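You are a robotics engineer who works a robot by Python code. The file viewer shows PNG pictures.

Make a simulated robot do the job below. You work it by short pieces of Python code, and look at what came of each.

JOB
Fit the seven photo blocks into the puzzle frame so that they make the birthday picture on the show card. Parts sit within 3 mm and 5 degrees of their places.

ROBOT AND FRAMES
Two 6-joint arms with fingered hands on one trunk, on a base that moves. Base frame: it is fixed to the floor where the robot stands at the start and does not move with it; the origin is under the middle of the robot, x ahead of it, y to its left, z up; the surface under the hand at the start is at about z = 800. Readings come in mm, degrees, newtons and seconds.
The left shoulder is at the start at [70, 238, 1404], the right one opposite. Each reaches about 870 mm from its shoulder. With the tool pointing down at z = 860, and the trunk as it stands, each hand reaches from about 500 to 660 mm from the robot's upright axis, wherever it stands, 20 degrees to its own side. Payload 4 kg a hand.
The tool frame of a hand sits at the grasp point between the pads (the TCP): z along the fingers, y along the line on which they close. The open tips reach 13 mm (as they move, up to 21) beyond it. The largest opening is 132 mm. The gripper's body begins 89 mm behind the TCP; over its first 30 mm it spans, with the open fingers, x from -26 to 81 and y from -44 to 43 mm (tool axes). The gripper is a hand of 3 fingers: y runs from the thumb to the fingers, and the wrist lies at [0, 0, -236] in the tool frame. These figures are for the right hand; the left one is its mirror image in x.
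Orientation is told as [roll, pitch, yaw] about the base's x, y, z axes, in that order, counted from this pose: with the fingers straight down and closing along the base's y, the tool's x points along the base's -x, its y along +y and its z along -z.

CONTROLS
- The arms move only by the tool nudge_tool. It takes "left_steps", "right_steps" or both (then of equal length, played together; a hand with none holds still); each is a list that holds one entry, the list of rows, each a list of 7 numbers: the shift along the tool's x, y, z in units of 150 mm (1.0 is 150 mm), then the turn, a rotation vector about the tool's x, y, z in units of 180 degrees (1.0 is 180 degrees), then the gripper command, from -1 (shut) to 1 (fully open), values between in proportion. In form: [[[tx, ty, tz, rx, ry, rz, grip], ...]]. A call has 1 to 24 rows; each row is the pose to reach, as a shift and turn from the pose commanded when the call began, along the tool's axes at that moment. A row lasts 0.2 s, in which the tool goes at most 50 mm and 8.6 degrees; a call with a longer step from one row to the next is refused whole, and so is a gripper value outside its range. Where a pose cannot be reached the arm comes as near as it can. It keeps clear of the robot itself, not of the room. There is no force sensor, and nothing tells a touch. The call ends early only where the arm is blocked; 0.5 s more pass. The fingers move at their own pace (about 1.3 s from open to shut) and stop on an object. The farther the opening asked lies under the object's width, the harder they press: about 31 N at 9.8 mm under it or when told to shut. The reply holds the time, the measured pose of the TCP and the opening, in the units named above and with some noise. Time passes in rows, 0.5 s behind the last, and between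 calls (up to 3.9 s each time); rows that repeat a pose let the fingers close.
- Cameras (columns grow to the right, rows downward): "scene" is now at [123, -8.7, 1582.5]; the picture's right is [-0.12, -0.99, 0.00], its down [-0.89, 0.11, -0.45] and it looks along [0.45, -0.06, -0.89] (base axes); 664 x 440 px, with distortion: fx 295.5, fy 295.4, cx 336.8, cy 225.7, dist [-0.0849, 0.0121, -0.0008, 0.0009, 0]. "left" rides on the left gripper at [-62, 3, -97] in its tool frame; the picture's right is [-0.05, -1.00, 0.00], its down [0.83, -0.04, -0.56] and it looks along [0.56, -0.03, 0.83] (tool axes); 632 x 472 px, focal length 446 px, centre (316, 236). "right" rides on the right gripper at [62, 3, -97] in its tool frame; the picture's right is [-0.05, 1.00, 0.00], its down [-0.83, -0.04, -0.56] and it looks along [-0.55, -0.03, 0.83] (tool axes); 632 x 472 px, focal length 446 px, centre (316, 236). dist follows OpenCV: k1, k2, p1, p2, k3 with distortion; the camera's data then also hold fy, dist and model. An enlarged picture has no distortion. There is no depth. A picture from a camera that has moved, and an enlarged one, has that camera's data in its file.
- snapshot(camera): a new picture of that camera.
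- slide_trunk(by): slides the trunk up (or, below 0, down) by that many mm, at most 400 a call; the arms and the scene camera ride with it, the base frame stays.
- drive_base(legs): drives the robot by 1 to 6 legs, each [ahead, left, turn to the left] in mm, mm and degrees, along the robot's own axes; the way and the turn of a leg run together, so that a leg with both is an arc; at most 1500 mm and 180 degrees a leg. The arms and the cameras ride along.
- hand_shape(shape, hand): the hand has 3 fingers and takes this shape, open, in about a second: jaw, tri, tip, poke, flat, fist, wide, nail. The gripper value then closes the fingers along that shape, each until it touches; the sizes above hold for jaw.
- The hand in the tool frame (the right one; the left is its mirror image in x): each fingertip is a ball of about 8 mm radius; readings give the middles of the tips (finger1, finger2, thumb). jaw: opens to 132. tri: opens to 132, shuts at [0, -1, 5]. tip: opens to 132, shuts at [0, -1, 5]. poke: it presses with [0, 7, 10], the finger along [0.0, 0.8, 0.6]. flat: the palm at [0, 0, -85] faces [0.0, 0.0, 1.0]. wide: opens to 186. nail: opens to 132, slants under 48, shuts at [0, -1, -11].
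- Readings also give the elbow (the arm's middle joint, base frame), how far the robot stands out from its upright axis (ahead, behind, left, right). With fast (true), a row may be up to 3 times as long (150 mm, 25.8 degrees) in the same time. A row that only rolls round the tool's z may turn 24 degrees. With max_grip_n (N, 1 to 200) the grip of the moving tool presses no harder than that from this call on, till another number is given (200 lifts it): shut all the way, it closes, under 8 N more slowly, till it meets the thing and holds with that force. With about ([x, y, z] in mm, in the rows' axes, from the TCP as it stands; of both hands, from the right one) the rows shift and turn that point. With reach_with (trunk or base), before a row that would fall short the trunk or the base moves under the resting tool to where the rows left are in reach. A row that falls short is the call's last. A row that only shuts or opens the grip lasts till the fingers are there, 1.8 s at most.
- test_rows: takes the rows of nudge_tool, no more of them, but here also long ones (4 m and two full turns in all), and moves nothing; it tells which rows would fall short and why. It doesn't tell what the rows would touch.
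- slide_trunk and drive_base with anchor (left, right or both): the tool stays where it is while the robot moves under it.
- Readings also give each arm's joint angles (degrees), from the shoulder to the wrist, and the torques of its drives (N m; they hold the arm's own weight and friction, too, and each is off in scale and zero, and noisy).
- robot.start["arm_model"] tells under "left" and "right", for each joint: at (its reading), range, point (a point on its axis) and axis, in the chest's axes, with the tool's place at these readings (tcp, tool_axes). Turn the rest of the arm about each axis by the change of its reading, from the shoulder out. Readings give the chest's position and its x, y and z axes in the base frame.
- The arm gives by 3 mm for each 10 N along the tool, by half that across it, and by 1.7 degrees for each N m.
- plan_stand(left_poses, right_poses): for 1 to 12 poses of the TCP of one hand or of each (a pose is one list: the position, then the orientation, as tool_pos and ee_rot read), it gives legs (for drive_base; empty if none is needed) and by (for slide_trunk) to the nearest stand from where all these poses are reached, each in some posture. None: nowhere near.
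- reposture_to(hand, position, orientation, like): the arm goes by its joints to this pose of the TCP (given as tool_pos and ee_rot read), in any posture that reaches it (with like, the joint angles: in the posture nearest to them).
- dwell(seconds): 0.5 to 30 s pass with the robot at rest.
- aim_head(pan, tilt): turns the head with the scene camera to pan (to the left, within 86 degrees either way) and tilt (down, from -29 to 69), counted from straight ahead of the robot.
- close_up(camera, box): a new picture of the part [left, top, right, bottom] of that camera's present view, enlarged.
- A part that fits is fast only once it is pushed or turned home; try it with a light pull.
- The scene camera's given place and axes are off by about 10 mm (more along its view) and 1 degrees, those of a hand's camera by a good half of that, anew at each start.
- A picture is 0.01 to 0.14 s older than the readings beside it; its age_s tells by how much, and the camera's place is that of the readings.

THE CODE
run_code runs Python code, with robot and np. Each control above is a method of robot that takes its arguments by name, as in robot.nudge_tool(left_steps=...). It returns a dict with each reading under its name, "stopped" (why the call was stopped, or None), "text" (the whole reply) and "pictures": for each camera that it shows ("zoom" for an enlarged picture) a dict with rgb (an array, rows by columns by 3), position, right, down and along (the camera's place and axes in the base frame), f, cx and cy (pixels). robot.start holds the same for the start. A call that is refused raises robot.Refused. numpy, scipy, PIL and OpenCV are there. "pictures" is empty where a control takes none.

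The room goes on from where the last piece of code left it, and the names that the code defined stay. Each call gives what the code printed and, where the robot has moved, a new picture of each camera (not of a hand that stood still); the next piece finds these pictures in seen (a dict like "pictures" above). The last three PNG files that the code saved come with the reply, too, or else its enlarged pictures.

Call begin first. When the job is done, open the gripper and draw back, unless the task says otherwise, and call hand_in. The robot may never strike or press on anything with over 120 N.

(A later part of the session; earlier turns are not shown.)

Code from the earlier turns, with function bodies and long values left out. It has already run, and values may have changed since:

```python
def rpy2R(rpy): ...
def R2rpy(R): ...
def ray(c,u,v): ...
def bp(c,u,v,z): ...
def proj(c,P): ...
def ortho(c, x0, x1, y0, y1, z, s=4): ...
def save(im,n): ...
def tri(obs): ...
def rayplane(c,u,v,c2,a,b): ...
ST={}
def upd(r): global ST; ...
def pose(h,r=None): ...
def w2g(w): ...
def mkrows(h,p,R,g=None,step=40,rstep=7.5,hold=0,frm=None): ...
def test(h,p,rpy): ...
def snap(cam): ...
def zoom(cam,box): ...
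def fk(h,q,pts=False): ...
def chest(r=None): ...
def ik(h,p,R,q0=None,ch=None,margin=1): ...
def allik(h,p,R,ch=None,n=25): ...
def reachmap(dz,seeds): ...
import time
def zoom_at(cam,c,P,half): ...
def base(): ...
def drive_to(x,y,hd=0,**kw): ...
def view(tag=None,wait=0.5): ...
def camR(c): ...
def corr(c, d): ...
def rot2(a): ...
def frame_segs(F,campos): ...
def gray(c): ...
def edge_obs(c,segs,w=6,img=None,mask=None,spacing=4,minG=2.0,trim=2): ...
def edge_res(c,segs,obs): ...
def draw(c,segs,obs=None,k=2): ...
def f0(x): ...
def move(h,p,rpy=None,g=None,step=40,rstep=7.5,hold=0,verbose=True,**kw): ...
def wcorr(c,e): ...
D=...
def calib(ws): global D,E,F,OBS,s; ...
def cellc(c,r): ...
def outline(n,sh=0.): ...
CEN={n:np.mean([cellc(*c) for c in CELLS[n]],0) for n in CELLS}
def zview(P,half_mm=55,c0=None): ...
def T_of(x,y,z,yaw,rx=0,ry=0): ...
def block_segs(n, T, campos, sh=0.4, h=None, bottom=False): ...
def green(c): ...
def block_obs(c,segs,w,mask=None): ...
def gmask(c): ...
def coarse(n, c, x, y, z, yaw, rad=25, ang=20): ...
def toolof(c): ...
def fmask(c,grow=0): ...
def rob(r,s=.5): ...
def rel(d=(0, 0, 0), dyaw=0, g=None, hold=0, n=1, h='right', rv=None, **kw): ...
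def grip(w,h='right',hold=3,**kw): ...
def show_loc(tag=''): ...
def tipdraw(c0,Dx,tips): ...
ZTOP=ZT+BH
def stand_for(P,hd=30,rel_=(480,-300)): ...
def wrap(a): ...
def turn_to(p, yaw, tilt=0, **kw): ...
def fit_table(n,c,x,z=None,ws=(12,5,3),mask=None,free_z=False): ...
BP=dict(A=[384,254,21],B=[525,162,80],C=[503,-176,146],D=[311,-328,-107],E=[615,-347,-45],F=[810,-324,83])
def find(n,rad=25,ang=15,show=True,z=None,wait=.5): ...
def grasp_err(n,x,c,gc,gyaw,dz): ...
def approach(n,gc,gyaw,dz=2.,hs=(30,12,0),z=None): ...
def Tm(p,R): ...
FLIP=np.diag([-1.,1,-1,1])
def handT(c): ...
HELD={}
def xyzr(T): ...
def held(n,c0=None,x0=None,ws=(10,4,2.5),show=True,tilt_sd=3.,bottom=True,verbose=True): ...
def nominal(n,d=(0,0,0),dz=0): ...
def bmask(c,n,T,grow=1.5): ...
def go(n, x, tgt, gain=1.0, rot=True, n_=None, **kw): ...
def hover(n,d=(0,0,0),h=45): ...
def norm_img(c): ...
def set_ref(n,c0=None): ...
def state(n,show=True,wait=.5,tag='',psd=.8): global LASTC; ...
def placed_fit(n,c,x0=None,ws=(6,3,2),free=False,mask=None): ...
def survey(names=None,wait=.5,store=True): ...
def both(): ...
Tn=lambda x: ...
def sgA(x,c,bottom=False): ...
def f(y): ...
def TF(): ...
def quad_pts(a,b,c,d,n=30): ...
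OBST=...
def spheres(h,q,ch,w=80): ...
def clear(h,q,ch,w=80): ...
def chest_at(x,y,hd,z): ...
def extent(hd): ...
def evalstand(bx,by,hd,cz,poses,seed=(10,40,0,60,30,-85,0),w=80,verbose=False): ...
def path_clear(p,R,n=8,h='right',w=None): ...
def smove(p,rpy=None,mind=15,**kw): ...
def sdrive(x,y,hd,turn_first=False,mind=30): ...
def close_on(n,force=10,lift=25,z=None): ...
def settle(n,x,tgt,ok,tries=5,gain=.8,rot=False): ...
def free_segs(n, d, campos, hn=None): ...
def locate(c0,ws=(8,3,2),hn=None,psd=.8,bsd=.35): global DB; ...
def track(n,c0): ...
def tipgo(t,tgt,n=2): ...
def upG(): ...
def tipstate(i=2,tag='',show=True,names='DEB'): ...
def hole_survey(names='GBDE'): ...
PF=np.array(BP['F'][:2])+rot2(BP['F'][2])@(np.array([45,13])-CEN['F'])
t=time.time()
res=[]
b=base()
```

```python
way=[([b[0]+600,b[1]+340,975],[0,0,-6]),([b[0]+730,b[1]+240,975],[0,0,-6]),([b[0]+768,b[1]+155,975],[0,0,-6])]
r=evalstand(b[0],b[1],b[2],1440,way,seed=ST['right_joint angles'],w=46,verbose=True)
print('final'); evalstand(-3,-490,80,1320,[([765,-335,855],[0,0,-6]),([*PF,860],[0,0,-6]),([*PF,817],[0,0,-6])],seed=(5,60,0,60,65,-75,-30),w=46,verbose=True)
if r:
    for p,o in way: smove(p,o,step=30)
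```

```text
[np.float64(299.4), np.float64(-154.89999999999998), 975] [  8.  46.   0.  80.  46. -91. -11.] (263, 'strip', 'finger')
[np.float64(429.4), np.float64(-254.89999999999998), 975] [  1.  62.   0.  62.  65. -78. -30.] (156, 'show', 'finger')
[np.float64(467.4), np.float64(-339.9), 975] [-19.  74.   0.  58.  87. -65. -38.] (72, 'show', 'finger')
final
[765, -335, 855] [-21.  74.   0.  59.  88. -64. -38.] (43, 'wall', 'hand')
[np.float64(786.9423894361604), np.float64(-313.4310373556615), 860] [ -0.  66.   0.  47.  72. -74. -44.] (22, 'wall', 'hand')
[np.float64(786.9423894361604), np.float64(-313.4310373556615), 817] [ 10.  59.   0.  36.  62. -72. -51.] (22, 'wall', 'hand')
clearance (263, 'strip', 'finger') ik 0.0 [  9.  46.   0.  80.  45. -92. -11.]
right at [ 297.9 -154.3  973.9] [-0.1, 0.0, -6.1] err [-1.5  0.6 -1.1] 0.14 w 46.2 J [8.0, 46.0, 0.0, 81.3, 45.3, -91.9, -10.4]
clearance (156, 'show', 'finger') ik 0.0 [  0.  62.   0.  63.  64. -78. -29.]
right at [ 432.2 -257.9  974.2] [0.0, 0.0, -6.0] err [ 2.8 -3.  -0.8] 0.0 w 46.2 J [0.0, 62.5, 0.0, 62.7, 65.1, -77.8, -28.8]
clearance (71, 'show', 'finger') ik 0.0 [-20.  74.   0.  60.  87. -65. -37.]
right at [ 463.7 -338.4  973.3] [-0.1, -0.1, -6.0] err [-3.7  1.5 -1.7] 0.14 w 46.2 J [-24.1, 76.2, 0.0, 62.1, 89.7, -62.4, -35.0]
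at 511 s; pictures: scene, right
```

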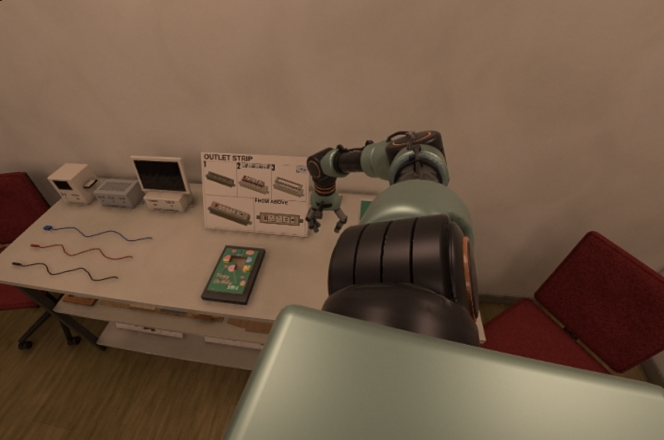

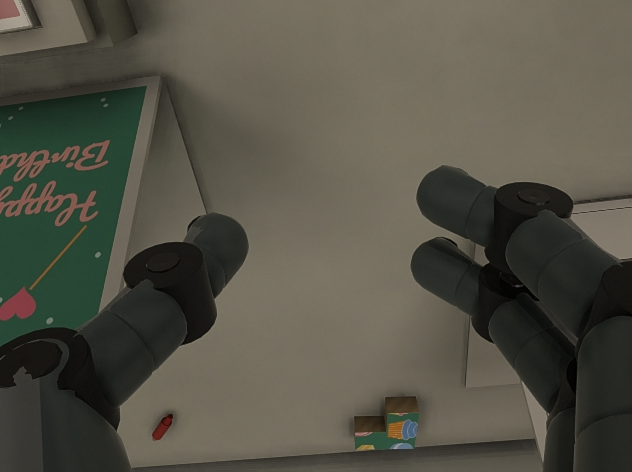

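```python
upd(robot.slide_trunk(by=50))
for xt in [-200,-100,-10]:
    b=base(); hy=ST['right_tool_pos'][1]
    sdrive(xt,b[1]+(-346-hy),b[2],mind=20)
print(clear('right',ST['right_joint angles'],chest(),46))
x,c=find('F',rad=15,ang=6)
```

```text
drive clearance (41, 'show', 'finger', 'right') front 38
base [-201.4 -502.7   79.7] stands [499.0, 270.0, 510.0, 775.0] R [563.9, -343.4, 1021.9] L [-478.7, -36.4, 1149.4]
drive clearance (41, 'show', 'finger', 'right') front 137
base [ -97.3 -508.4   79.8] stands [499.0, 269.0, 511.0, 774.0] R [665.7, -344.9, 1022.6] L [-377.8, -39.2, 1148.4]
drive clearance (31, 'outlet', 'finger', 'right') front 227
base [  -9.  -506.8   79.8] stands [499.0, 269.0, 509.0, 776.0] R [754.7, -348.4, 1021.7] L [-287.5, -40.4, 1149.4]
(42, 'outlet', 'finger')
F x,y,yaw,z [ 803.99 -326.15   83.09  815.99] inliers (80, 91)
at 523 s; pictures: scene, right, left, v.png
```

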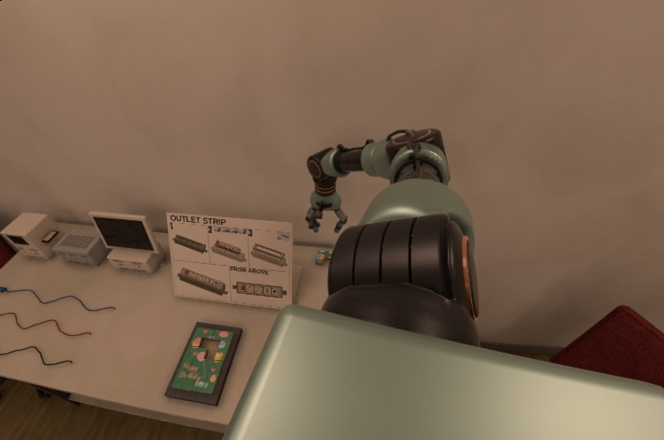

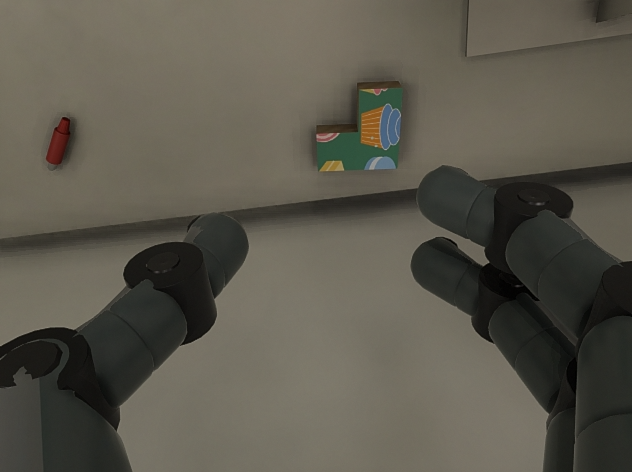

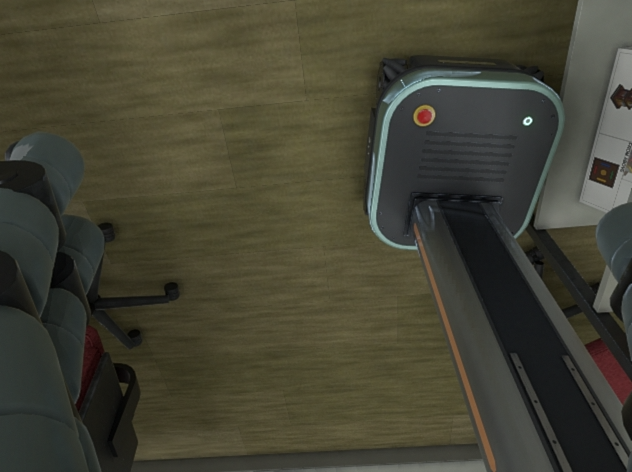

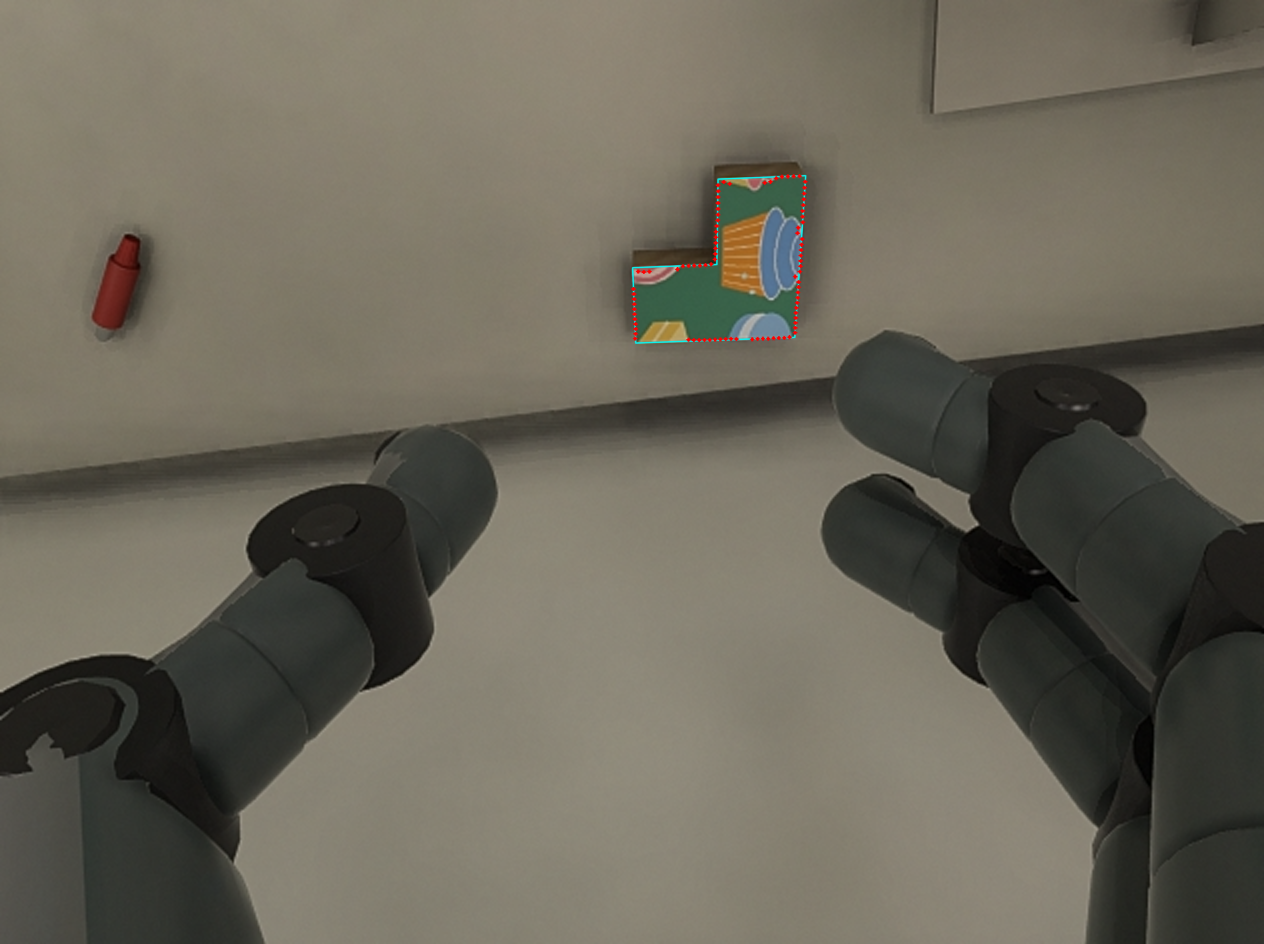

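```python
print('table back edge',bp(c,320,201,800),bp(c,10,238,800),bp(c,620,164,800))
PF=np.array(BP['F'][:2])+rot2(BP['F'][2])@(np.array([45,13.5])-CEN['F']); b=base(); print(PF)
for cz in [1330,1320,1310,1300]:
    print(cz); evalstand(b[0],b[1],b[2],cz,[([775,-335,cz-450],[0,0,-6.5]),([*PF,855],[0,0,-6.5]),([*PF,817],[0,0,-6.5])],seed=(5,60,0,60,65,-75,-30),w=46,verbose=True)
print(ST['chest position'])
```

```text
table back edge [ 858.89 -366.89  800.  ] [ 852.46 -638.49  800.  ] [ 863.43 -130.37  800.  ]
[ 786.83 -313.99]
1330
[775, -335, 880] [ -6.  70.   0.  51.  78. -72. -41.] (33, 'wall', 'hand')
[np.float64(786.8323512976743), np.float64(-313.9943415134415), 855] [ 15.  60.   0.  35.  60. -76. -50.] (22, 'wall', 'hand')
unreach [np.float64(786.8323512976743), np.float64(-313.9943415134415), 817] 0.8808711763239664 [ 33.67  54.09   0.    10.76  46.53 -67.8  -62.52]
1320
[775, -335, 870] [ -6.  70.   0.  51.  78. -72. -41.] (33, 'wall', 'hand')
[np.float64(786.8323512976743), np.float64(-313.9943415134415), 855] [ 13.  62.   0.  38.  62. -77. -49.] (22, 'wall', 'hand')
[np.float64(786.8323512976743), np.float64(-313.9943415134415), 817] [ 25.  56.   0.  22.  52. -72. -57.] (22, 'wall', 'hand')
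1310
[775, -335, 860] [ -6.  70.   0.  51.  78. -72. -41.] (33, 'wall', 'hand')
[np.float64(786.8323512976743), np.float64(-313.9943415134415), 855] [ 10.  63.   0.  41.  64. -77. -47.] (22, 'wall', 'hand')
[np.float64(786.8323512976743), np.float64(-313.9943415134415), 817] [ 20.  57.   0.  28.  55. -74. -54.] (22, 'wall', 'hand')
1300
[775, -335, 850] [ -6.  70.   0.  51.  78. -72. -41.] (33, 'wall', 'hand')
[np.float64(786.8323512976743), np.float64(-313.9943415134415), 855] [  9.  65.   0.  43.  66. -78. -46.] (22, 'wall', 'hand')
[np.float64(786.8323512976743), np.float64(-313.9943415134415), 817] [ 17.  59.   0.  32.  58. -75. -52.] (22, 'wall', 'hand')
[-9.0, -506.5, 1489.8]
at 523 s; pictures: none, as the robot has not moved
```

```python
smove([773,-336,1048],[0,0,-6.5],step=15)
upd(robot.slide_trunk(by=-110)); print(ST['right_tool_pos'],clear('right',ST['right_joint angles'],chest(),46))
q_=ST['right_joint angles']; cp,cR=chest(); cl=clear('right',q_,(cp-[0,0,72],cR),46); print('next',cl); assert cl[0]>20
upd(robot.slide_trunk(by=-72)); print(ST['right_tool_pos'],ST['chest position'],clear('right',ST['right_joint angles'],chest(),46))
x,c=find('F',rad=8,ang=4)
```

```text
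clearance (35, 'wall', 'hand') ik 0.0 [ -9.  72.   0.  54.  80. -72. -39.]
right at [ 772.7 -336.6 1049.3] [0.0, 0.0, -6.4] err [-0.3 -0.6  1.3] 0.1 w 46.2 J [-11.9, 73.2, 0.0, 55.5, 82.9, -70.5, -38.8]
[773.3, -336.7, 938.5] (35, 'wall', 'hand')
next (35, 'wall', 'hand')
[774.8, -336.7, 867.4] [-9.0, -507.2, 1307.9] (36, 'wall', 'hand')
F x,y,yaw,z [ 804.5  -327.64   83.01  816.25] inliers (51, 55)
at 528 s; pictures: scene, right, left, v.png
```

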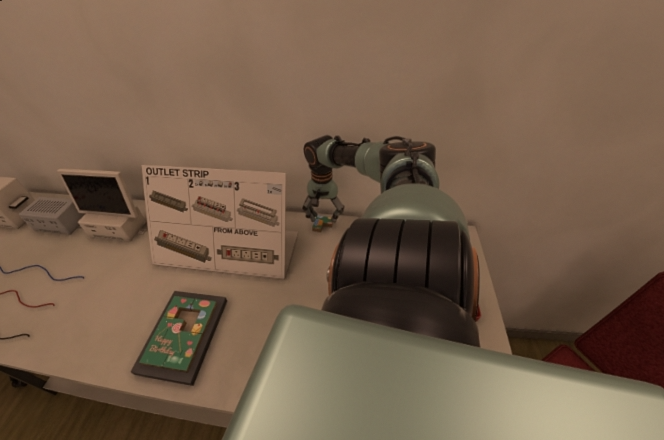

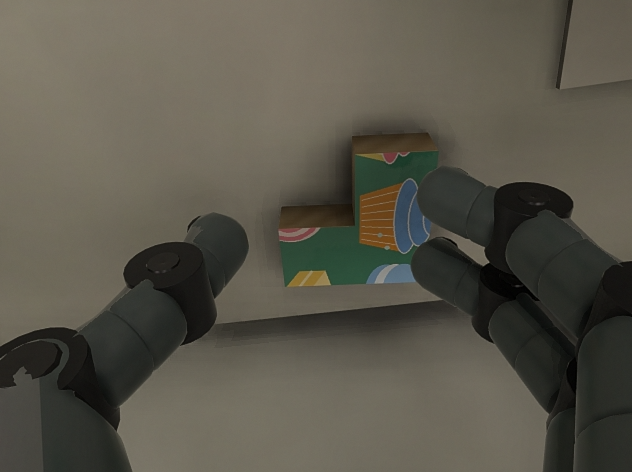

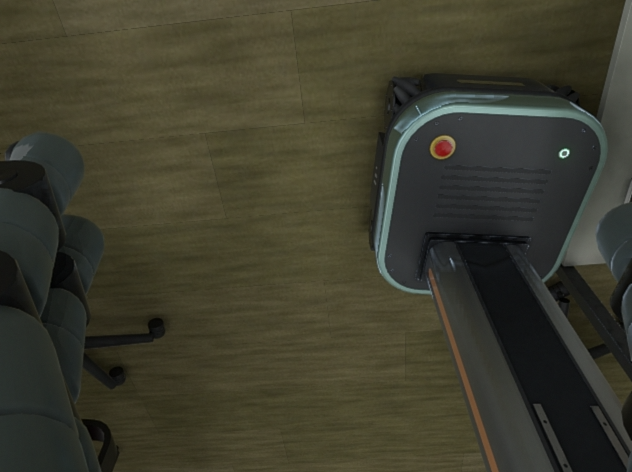

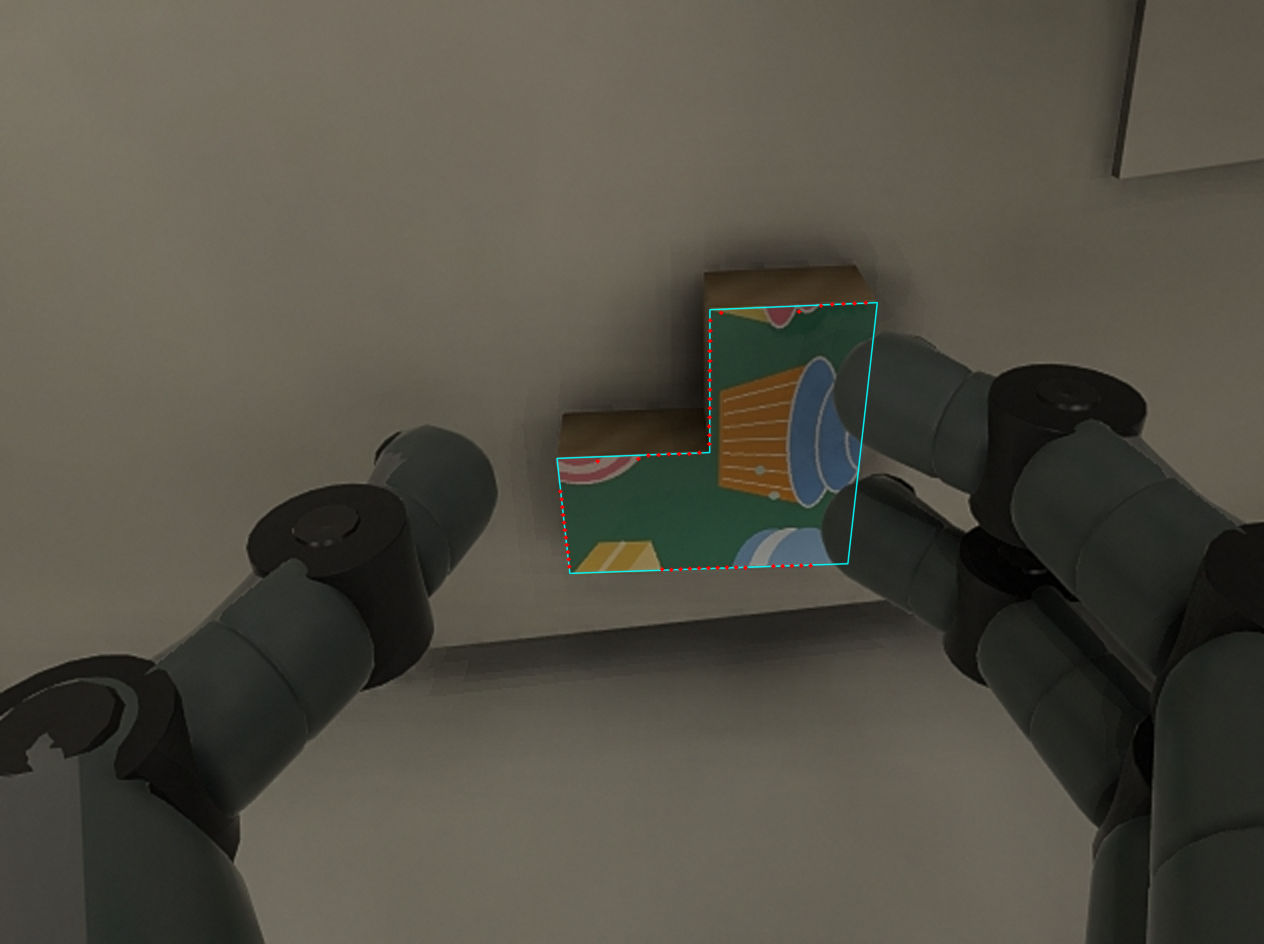

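```python
x=BP['F']; tgt=np.r_[x[:2]+rot2(x[2])@(np.array([45,13.5])-CEN['F']),818]; w_=path_clear(tgt,[0,0,x[2]-90]); print(tgt,w_)
assert w_[0][0]>15 and w_[1]<1
approach('F',(45,13.5),-90,0.5,hs=(27,12,0))
```

```text
[ 787.36 -315.46  818.  ] ((21, 'wall', 'hand'), np.float64(9.729675742760814e-12), array([ 19.04,  57.6 ,   0.  ,  30.72,  55.9 , -74.39, -52.07]))
right at [ 785.5 -316.8  854.6] [0.0, 0.1, -7.0] err [-1.86 -1.34 -0.7 ] 0.1 w 46.2 J [7.1, 64.2, 0.0, 44.4, 66.5, -77.2, -44.6]
F x,y,yaw,z [ 804.21 -326.33   82.89  817.06] inliers (70, 72)
  step [ 1.6   2.75 -9.9 ] [ 0.03 -0.01 -0.13]
F x,y,yaw,z [ 804.78 -326.76   83.03  816.46] inliers (68, 70)
  step [ -0.14  -0.75 -15.22] [-0.1  -0.16 -0.1 ]
F x,y,yaw,z [ 806.32 -326.46   83.06  817.94] inliers (70, 72)
  step [ -0.21  -0.62 -11.29] [ 0.06 -0.05  0.39]
F x,y,yaw,z [ 804.78 -326.31   83.1   817.56] inliers (63, 71)
  left [ 0.42  0.06 -0.38] [ 0.12 -0.14 -0.03]
at 534 s; pictures: scene, right, v.png
```

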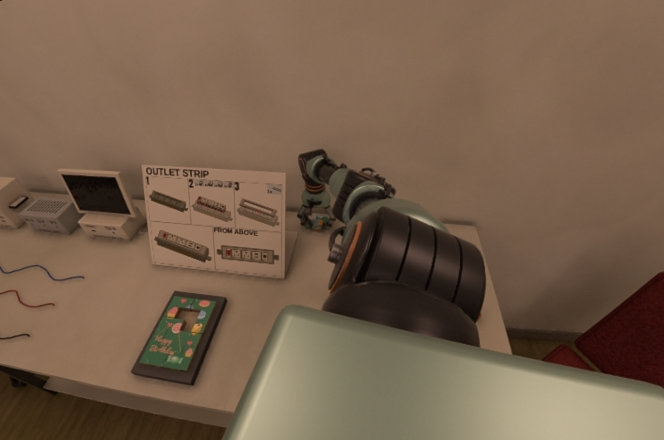

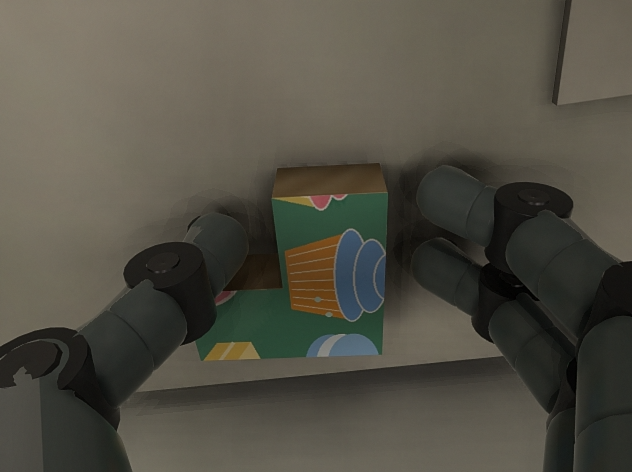

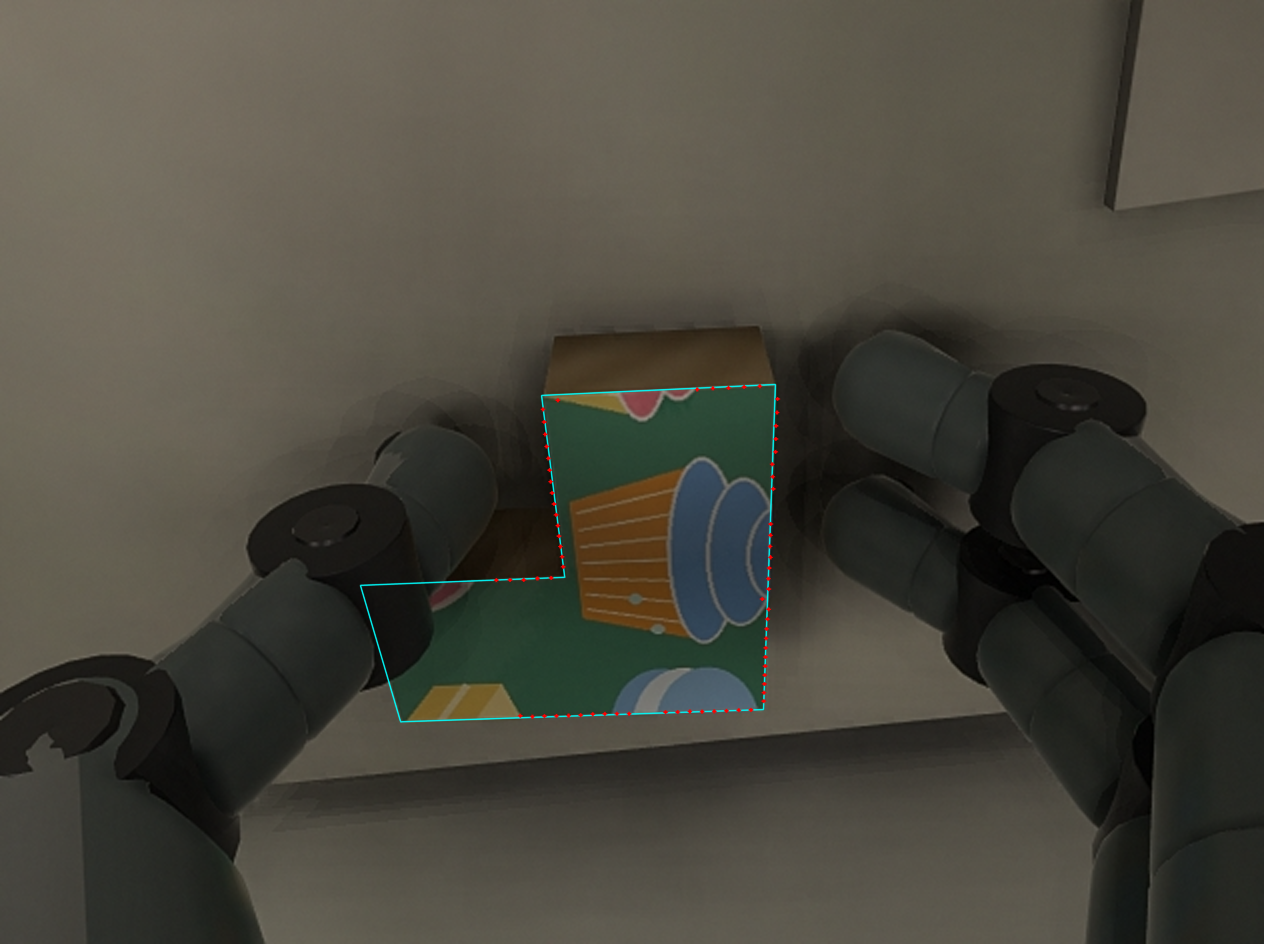

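```python
close_on('F',12)
smove([765,-344,858],[0,0,-6.5],step=12)
upd(robot.slide_trunk(by=175)); print(ST['right_tool_pos'],clear('right',ST['right_joint angles'],chest(),30),track('F',view()))
for xt in [-130,-280]:
    b=base(); hy=ST['right_tool_pos'][1]
    sdrive(xt,b[1]+(-344-hy),b[2],mind=20)
print(track('F',view()))
```

```text
F x,y,yaw,z [ 804.77 -326.3    83.08  817.57] inliers (65, 72)
before [18.9  -9.89 -0.85 89.96 -0.13 -0.14]
25.2 [[11.8, 19.7, 5.2], [-11.4, 19.9, 4.1], [0.0, -21.4, 4.3]]
closed [ 18.91 -10.12  -0.46  90.17   0.13   0.2 ] [-0.9   0.79]
lifted [ 18.92 -10.12  -0.49  90.19   0.29   0.19] [-0.91  0.81]
held F [ 18.76 -10.02  -0.24  90.04   0.55  -0.06] sd [0.4  0.05 0.45 0.2  0.27 0.21] inl 31 32 w 25.2
HELD [ 18.92 -10.12  -0.49  90.19   0.29   0.19] 21
clearance (24, 'wall', 'hand') ik 0.0 [-16.  74.   0.  58.  85. -68. -37.]
right at [ 765.1 -343.8  858. ] [0.3, -0.5, -6.4] err [0.1 0.2 0. ] 0.59 w 25.2 J [-18.8, 75.3, 0.0, 58.6, 87.5, -65.7, -37.0]
[764.5, -343.3, 1030.9] (44, 'wall', 'hand') (array([ 19.15, -10.17,  -0.55,  90.18,   0.26,   0.14]), array([-0.14,  0.54], dtype=float32))
drive clearance (30, 'outlet', 'finger', 'right') front 224
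base [-124.7 -506.5   79.4] stands [498.0, 269.0, 519.0, 782.0] R [648.1, -345.6, 1033.1] L [-408.0, -39.3, 1141.0]
drive clearance (50, 'show', 'finger', 'right') front 114
base [-281.8 -508.8   79.5] stands [498.0, 271.0, 517.0, 783.0] R [492.8, -344.2, 1033.7] L [-562.2, -37.5, 1140.8]
(array([ 19.12, -10.17,  -0.47,  90.18,   0.29,   0.16]), array([-0.13,  0.6 ], dtype=float32))
at 549 s; pictures: scene, right, left, v.png
```

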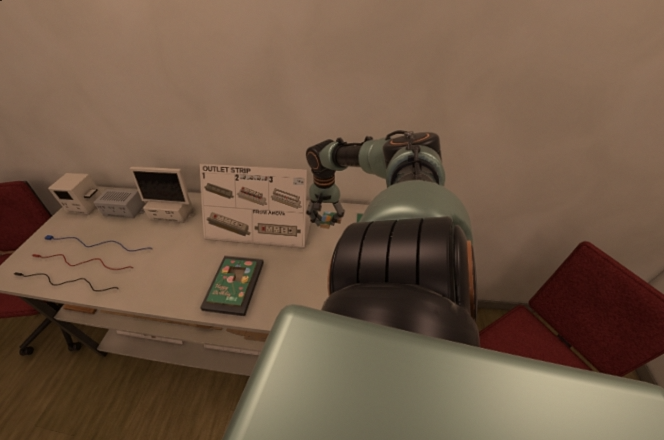

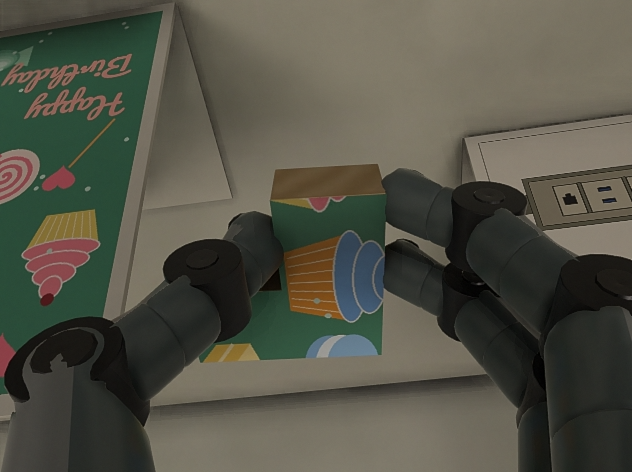

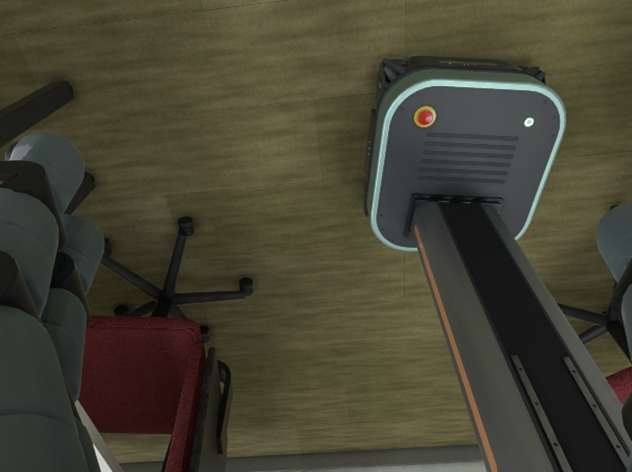

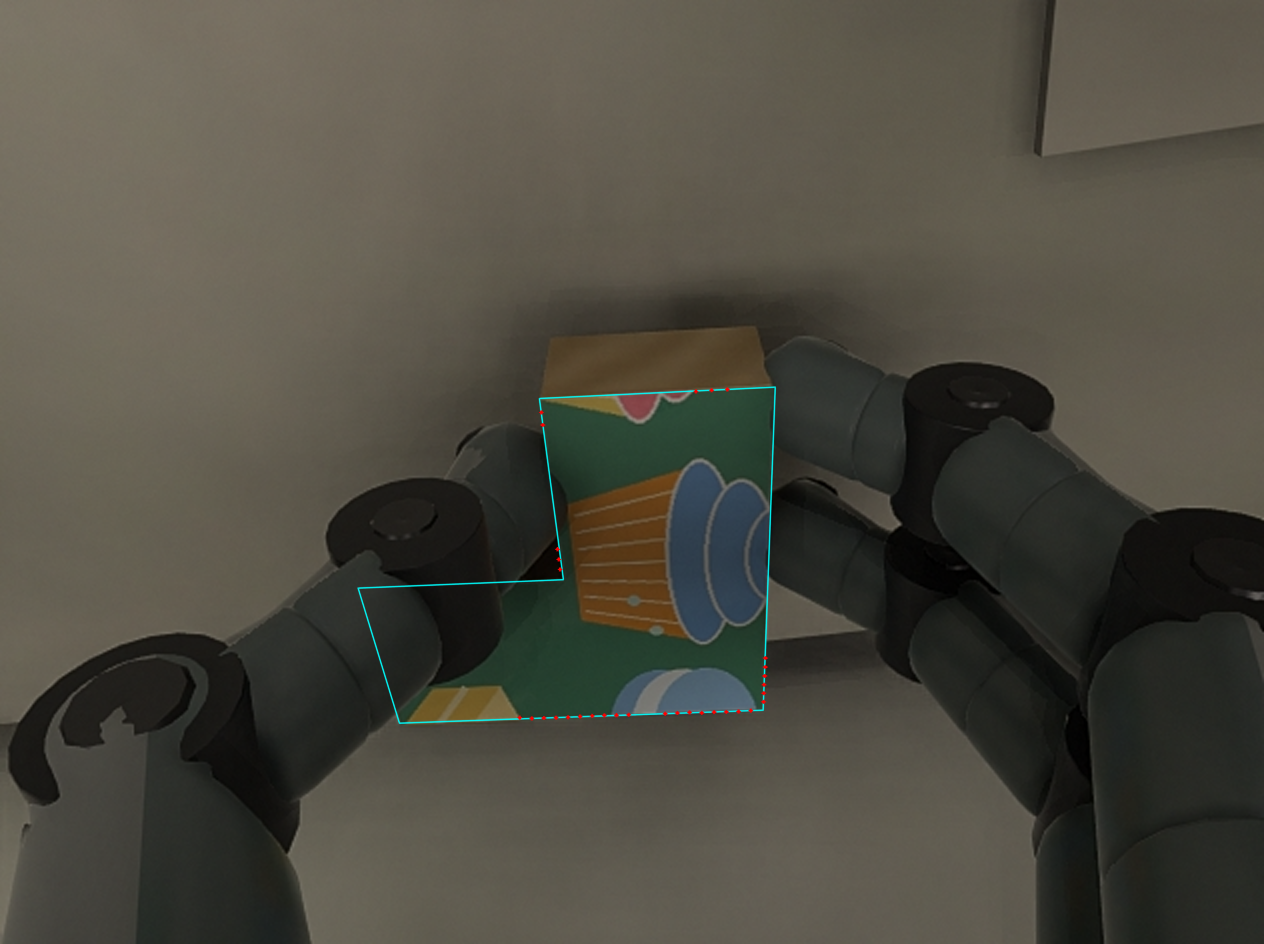

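```python
b=base()
smove([b[0]+730,b[1]+240,1010],[0,0,-6],step=20)
smove([b[0]+610,b[1]+330,975],[0,0,-30],step=25)
upd(robot.slide_trunk(by=-45))
sdrive(-200,-400,79.5)
sdrive(-130,-330,65,turn_first=True)
upd(robot.aim_head(pan=-55,tilt=58))
xh,fl=track('F',view()); HELD['F']=xh; print(xh)
Th=T_of(410,-195,ZTOP+25,0)@np.linalg.inv(T_of(*xh)); R=(Th@FLIP)[:3,:3]
smove([Th[0,3],Th[1,3],900],R,step=25); smove(Th[:3,3],R,step=20)
```

```text
clearance (81, 'show', 'finger') ik 0.0 [  1.  61.   0.  61.  64. -78. -30.]
right at [ 448.2 -270.4 1011.8] [0.1, -0.2, -6.2] err [-0.2 -1.6  1.8] 0.3 w 25.2 J [-1.7, 62.8, 0.0, 63.2, 66.0, -76.3, -28.5]
clearance (167, 'show', 'finger') ik 0.0 [  7.  44.   0.  74.  44. -86.   9.]
right at [ 327.8 -176.9  975.4] [0.2, 0.2, -29.8] err [-0.6  1.9  0.4] 0.35 w 25.2 J [6.6, 44.2, 0.0, 74.9, 44.2, -85.5, 8.8]
drive clearance (182, 'outlet', 'finger', 'right') front 38
base [-198.4 -394.8   79.8] stands [500.0, 270.0, 516.0, 583.0] R [405.8, -65.8, 928.4] L [-482.4, 72.3, 1095.1]
drive clearance (59, 'outlet', 'finger', 'right') front 148
base [-201.1 -396.2   64.6] stands [499.0, 269.0, 517.0, 581.0] R [469.4, -233.2, 929.5] L [-353.7, 129.2, 1094.7]
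base [-134.7 -331.6   64.8] stands [501.0, 261.0, 516.0, 583.0] R [541.3, -168.7, 927.3] L [-281.6, 194.7, 1095.6]
[ 19.2  -10.16  -0.62  90.18   0.41   0.1 ]
clearance (70, 'outlet', 'finger') ik 0.0 [ -8.  37.   0.  96.  37. -87.  68.]
right at [ 419.6 -173.4  898.8] [-0.1, -0.6, -90.2] err [-0.62  2.42 -1.2 ] 0.27 w 25.2 J [-7.9, 37.1, 0.0, 95.7, 36.6, -87.1, 68.4]
clearance (129, 'outlet', 'finger') ik 0.0 [ -6.  31.   0.  85.  31. -80.  62.]
right at [ 420.7 -177.3  844.2] [0.0, -0.1, -90.2] err [ 0.48 -1.48  0.9 ] 0.33 w 25.2 J [-6.3, 31.5, 0.0, 85.5, 31.7, -79.8, 62.5]
at 567 s; pictures: scene, right, left
```

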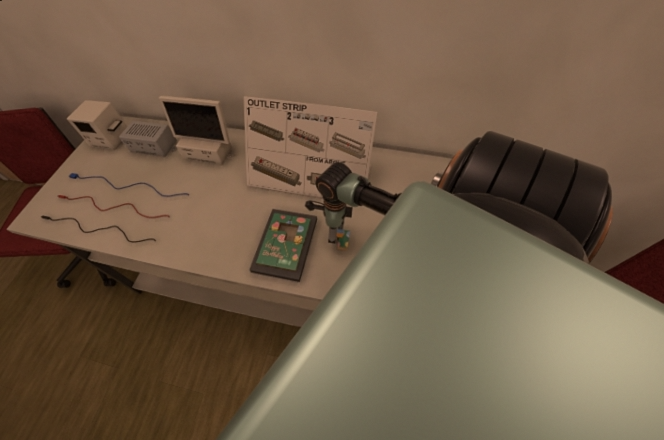

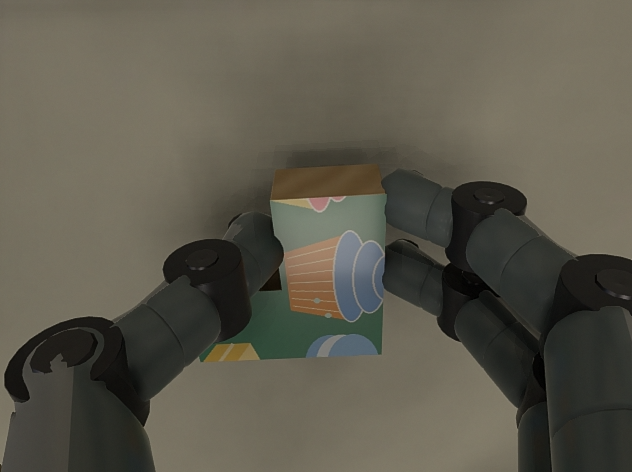

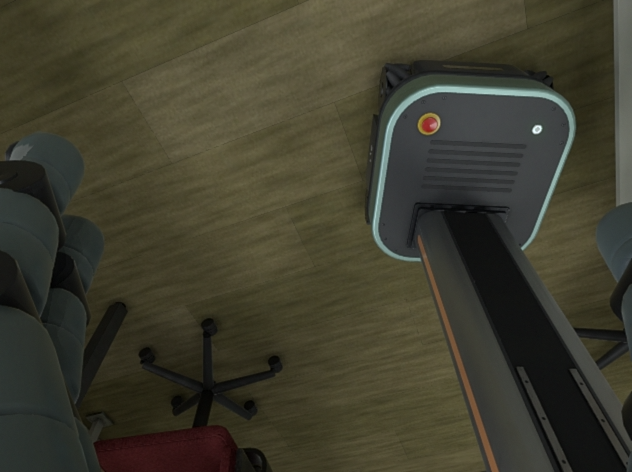

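```python
def tcpz():
    c0=view(); c=corr(c0,D); return (toolof(c)[0][2]+c0['tp'][2])/2,c0
z_,c0=tcpz(); rel([0,0,824-z_],n=4); z_,c0=tcpz(); print(z_,track('F',c0))
rel([0,0,818.2-z_],n=3); z_,c0=tcpz(); xh,fl=track('F',c0); print(z_,xh,fl)
Tb=handT(corr(c0,D))@T_of(*xh); BP['F']=xyzr(Tb)[[0,1,3]]; print(xyzr(Tb))
grip(42,hold=4); rel([0,0,35],n=5)
grip(76,hold=3)
x,c=find('F',rad=8,ang=4)
approach('F',(30,-11),-90,2.6)
```

```text
825.4212269896257 (array([ 19.38, -10.12,  -0.86,  90.19,   0.36,   0.17]), array([0.01, 0.32], dtype=float32))
817.9983323865413 [ 19.4  -10.14  -0.44  90.19  -0.1    0.16] [0.01 1.34]
[ 413.33 -196.49  816.84   -0.03   -0.24   -0.2 ]
F x,y,yaw,z [ 413.75 -196.41    0.11  817.11] inliers (52, 59)
right at [ 408.9 -204.3  862.7] [0.2, -0.2, -89.7] err [ 0.14 -1.88  2.3 ] 0.34 w 75.1 J [-13.4, 36.4, 0.0, 93.9, 35.6, -79.7, 66.8]
F x,y,yaw,z [ 412.76 -196.83    0.23  816.39] inliers (67, 69)
  step [ -1.49   0.38 -12.2 ] [ 0.12  0.26 -0.09]
F x,y,yaw,z [ 413.78 -196.45    0.18  816.8 ] inliers (64, 66)
  step [ -1.92   0.1  -16.71] [ 0.21 -0.22  0.16]
F x,y,yaw,z [ 411.98 -196.22    0.12  817.37] inliers (64, 65)
  step [  0.57   0.57 -11.51] [-0.36  0.04  0.04]
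F x,y,yaw,z [ 411.89 -196.76    0.13  817.47] inliers (75, 77)
  left [-0.12  0.6  -0.16] [0.33 0.06 0.09]
at 582 s; pictures: scene, right, v.png
```

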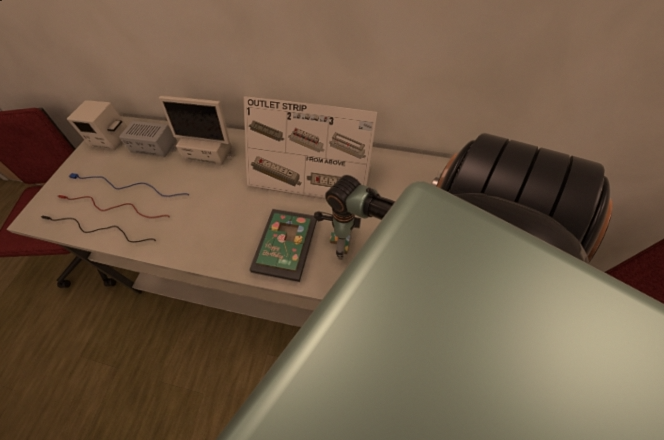

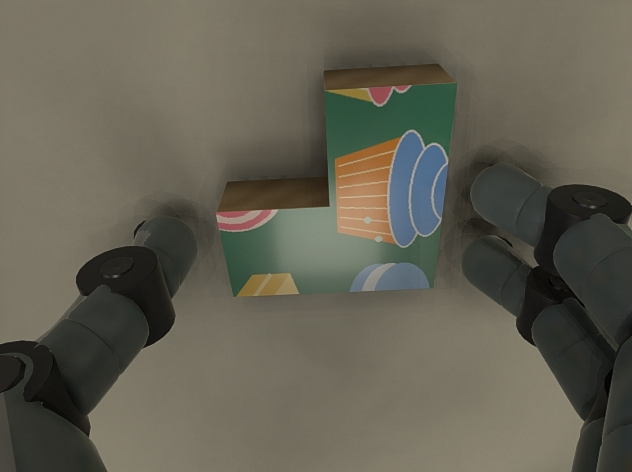

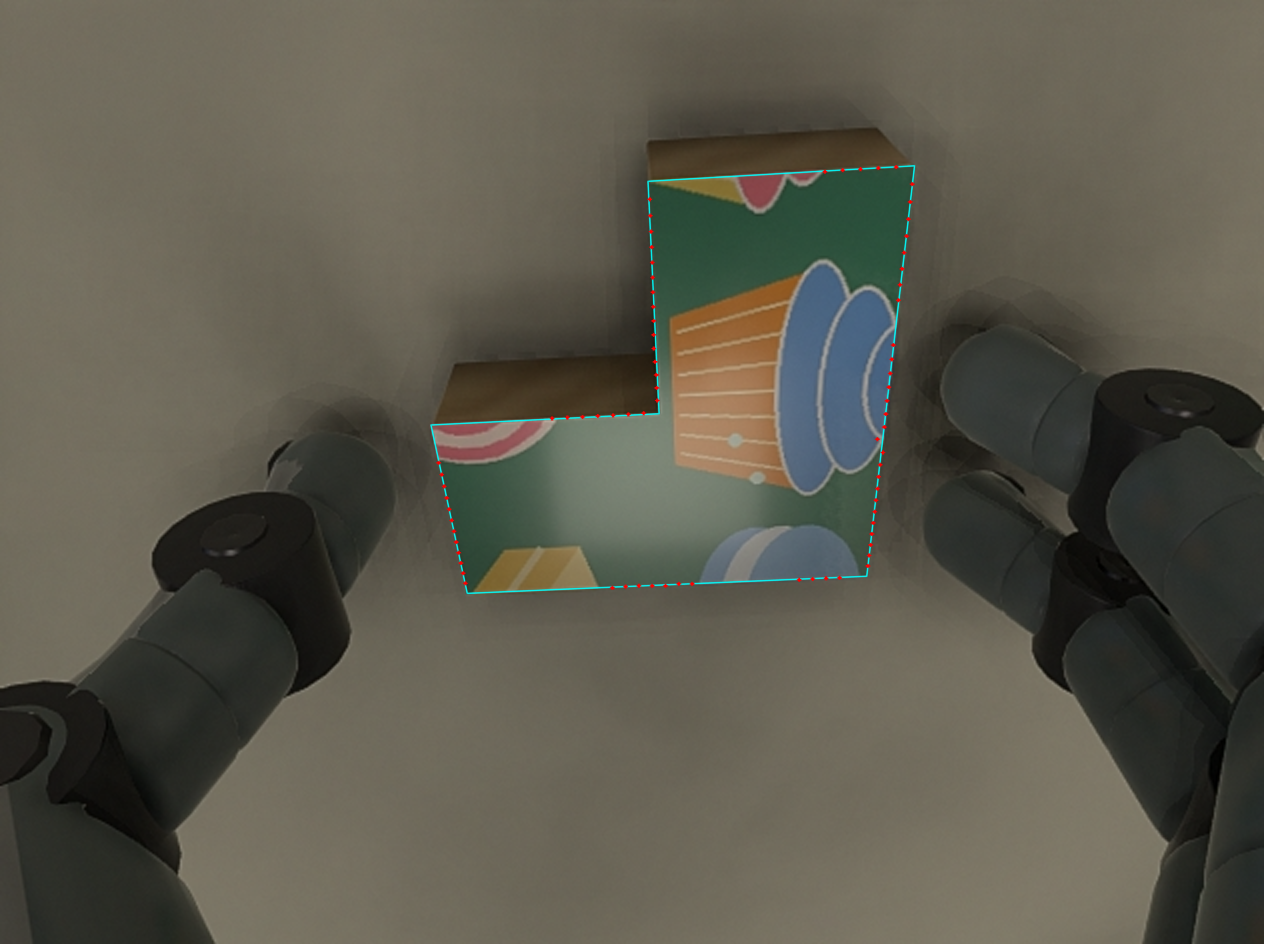

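```python
close_on('F',10,lift=14)
rel([0,0,50],n=5)
hover('F',(-.2,0,0),34)
x=state('F'); print(DB)
```

```text
F x,y,yaw,z [ 411.89 -196.75    0.14  817.48] inliers (75, 76)
before [-6.63  4.87 -2.71 90.1   0.33  0.06]
54.8 [[12.7, 36.1, 5.3], [-12.0, 36.1, 4.4], [-0.1, -36.0, 4.4]]
closed [-6.66  5.11 -2.53 90.2   0.23  0.25] [ 0.95 -0.01]
lifted [-6.68  5.11 -2.54 90.2   0.13  0.27] [ 0.92 -0.12]
held F [-6.56  5.16 -2.81 90.09 -0.11  0.24] sd [0.06 0.04 0.11 0.08 0.15 0.18] inl 52 52 w 54.8
HELD [-6.68  5.11 -2.54 90.2   0.13  0.27] 22
right at [409.9 -39.3 885.4] [-0.3, 0.1, -91.0] err [ 2.28 -0.93  2.1 ] 0.56 w 54.5 J [15.2, 17.4, 0.0, 74.6, 17.1, -90.3, 61.1]
right at [408.5 -38.7 867. ] [0.2, 0.0, -91.5] err [ 0.88 -0.33  0.51] 0.16 w 54.5 J [15.4, 16.1, 0.0, 71.0, 15.4, -86.9, 61.0]
 dX dY h yaw rx ry [ 0.42 -0.69 33.13 -0.02  0.35  0.23] | e [ 0.55 -0.68  0.25] sd [0.26 0.24 0.18] 
      tq [ 9.96  3.55  6.52  0.18  0.16 -0.08] slip [0.02 0.12 0.01 0.02 0.1  0.05] px [0.47 0.08]
{'A': array([-0.02, -0.97,  0.03]), 'E': array([-0.74, -0.18,  0.36]), 'C': array([-0.65, -0.28, -0.  ]), 'D': array([-1.46,  0.77,  0.03]), 'B': array([ 0.4 , -0.74,  0.01]), 'G': array([ 0.06,  0.58, -0.02])}
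at 590 s; pictures: scene, right, v.png
```

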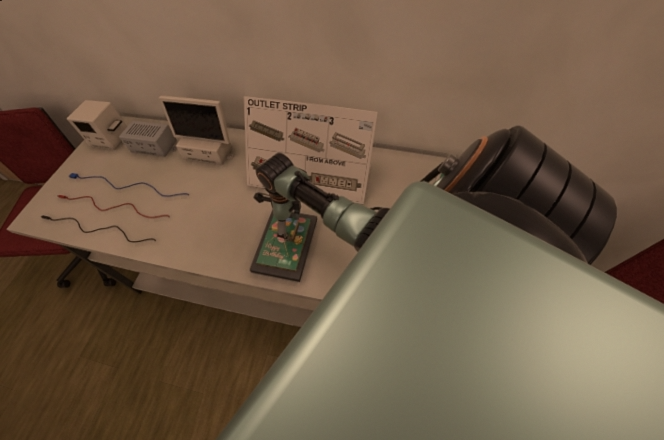

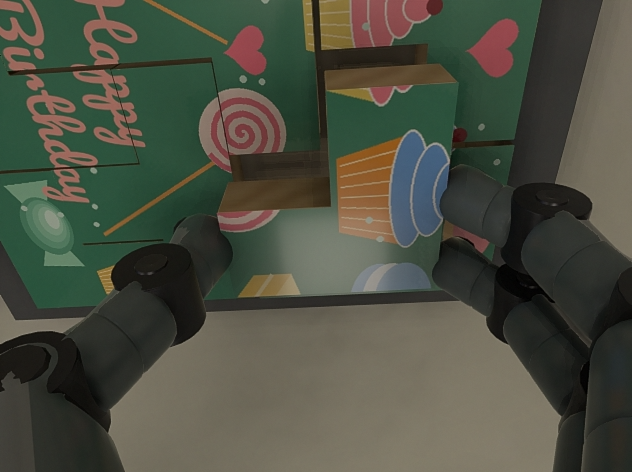

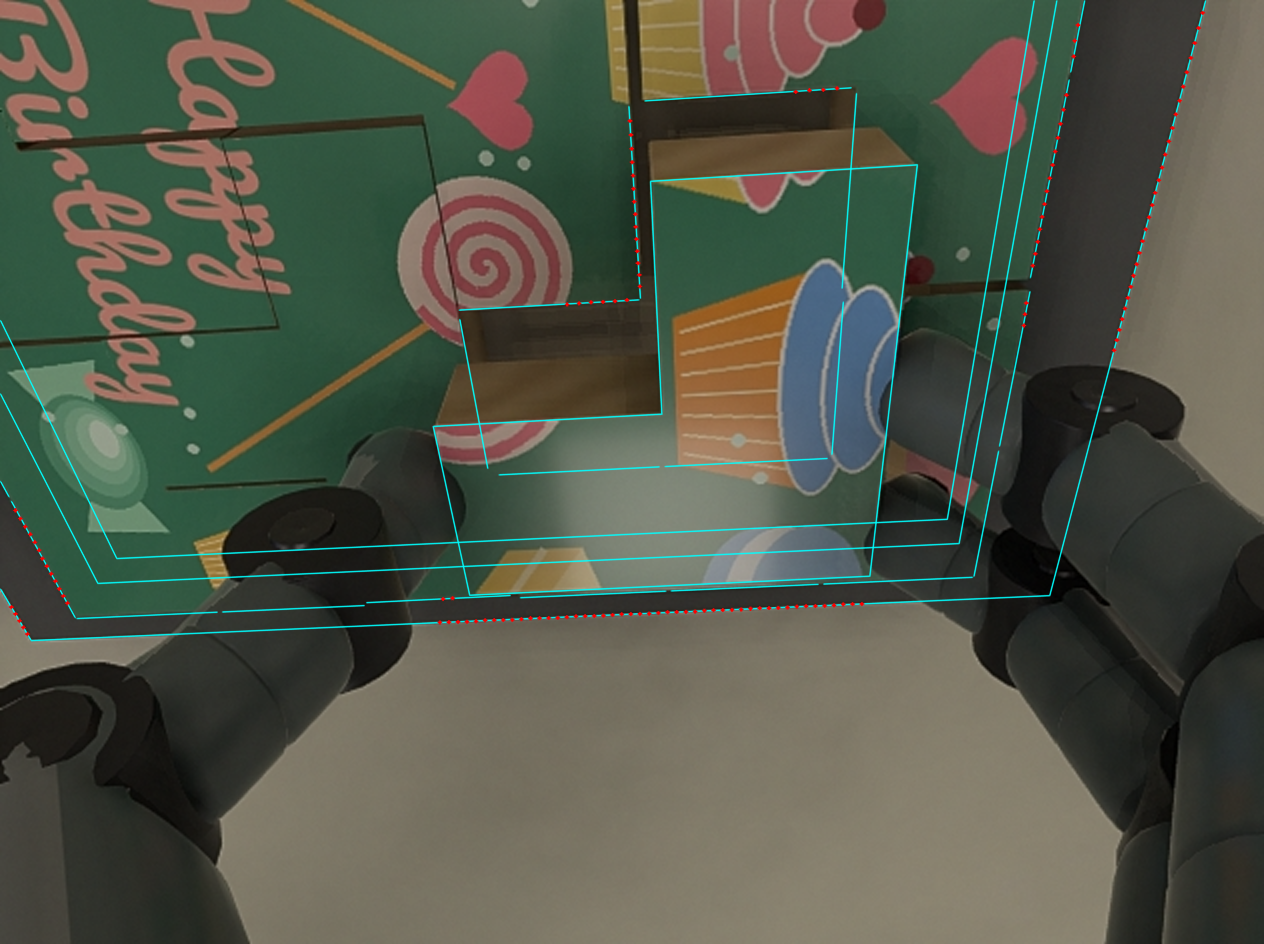

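```python
go('F',x,[-.3,0,24],n_=3); x=state('F',tag=24)
go('F',x,[-.3,0,20.3],n_=3); x=state('F',tag=20)
okf=lambda x: abs(x[0]+.3)<.45 and abs(x[1])<.5 and abs(x[3])<.35 and 18.8<x[2]<21.3 and abs(x[4])<.6 and abs(x[5])<.6
x,ok=settle('F',x,[-.3,0,20],okf,tries=8,gain=.6,rot=True)
print(ok,DB)
```

```text
24 dX dY h yaw rx ry [-0.66  1.52 24.16 -0.01 -0.19 -0.3 ] | e [ 0.3  -0.21  0.46] sd [0.28 0.3  0.25] 
      tq [10.26  3.94  6.63  0.17  0.18 -0.1 ] slip [ 0.05  0.13 -0.04 -0.    0.02  0.06] px [0.48 0.08]
20 dX dY h yaw rx ry [-0.93  0.87 20.25 -0.   -0.39  0.12] | e [ 1.28  0.48 -0.26] sd [0.28 0.3  0.25] 
      tq [10.03  3.41  6.61  0.15  0.2  -0.1 ] slip [ 0.06  0.13 -0.06 -0.02 -0.01  0.05] px [0.48 0.07]
adj dX dY h yaw rx ry [ 0.2   0.06 19.88 -0.09  0.09 -0.21] | e [ 0.28  1.41 -0.2 ] sd [0.26 0.3  0.25] 
      tq [ 9.94  3.79  6.57  0.15  0.13 -0.08] slip [ 0.05  0.13 -0.05 -0.01  0.01  0.05] px [0.48 0.08]
adj dX dY h yaw rx ry [-0.81  0.07 20.28 -0.02 -0.04  0.27] | e [ 0.2  -0.72 -0.02] sd [0.28 0.27 0.24] 
      tq [ 9.57  3.79  6.69  0.14  0.18 -0.07] slip [ 0.05  0.13 -0.05 -0.01  0.01  0.05] px [0.48 0.06]
adj dX dY h yaw rx ry [-0.81 -0.01 20.14 -0.03 -0.07  0.26] | e [ 0.2  -0.77 -0.06] sd [0.28 0.27 0.24] 
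      tq [ 9.96  3.37  6.44  0.16  0.19 -0.12] slip [ 0.06  0.13 -0.06 -0.01 -0.01  0.04] px [0.48 0.06]
adj dX dY h yaw rx ry [-0.13  0.05 19.13 -0.03  0.04 -0.21] | e [ 0.    0.21 -0.22] sd [0.28 0.31 0.26] 
      tq [ 9.96  3.28  6.56  0.18  0.16 -0.12] slip [ 0.05  0.13 -0.05 -0.01  0.01  0.05] px [0.48 0.08]
True {'A': array([ 0.03, -0.97,  0.01]), 'E': array([-0.74, -0.27,  0.32]), 'C': array([-0.65, -0.28,  0.  ]), 'D': array([-1.09,  0.69,  0.2 ]), 'B': array([ 0.56, -0.96, -0.11]), 'G': array([-0.03,  0.66,  0.04])}
at 597 s; pictures: scene, right, v.png
```

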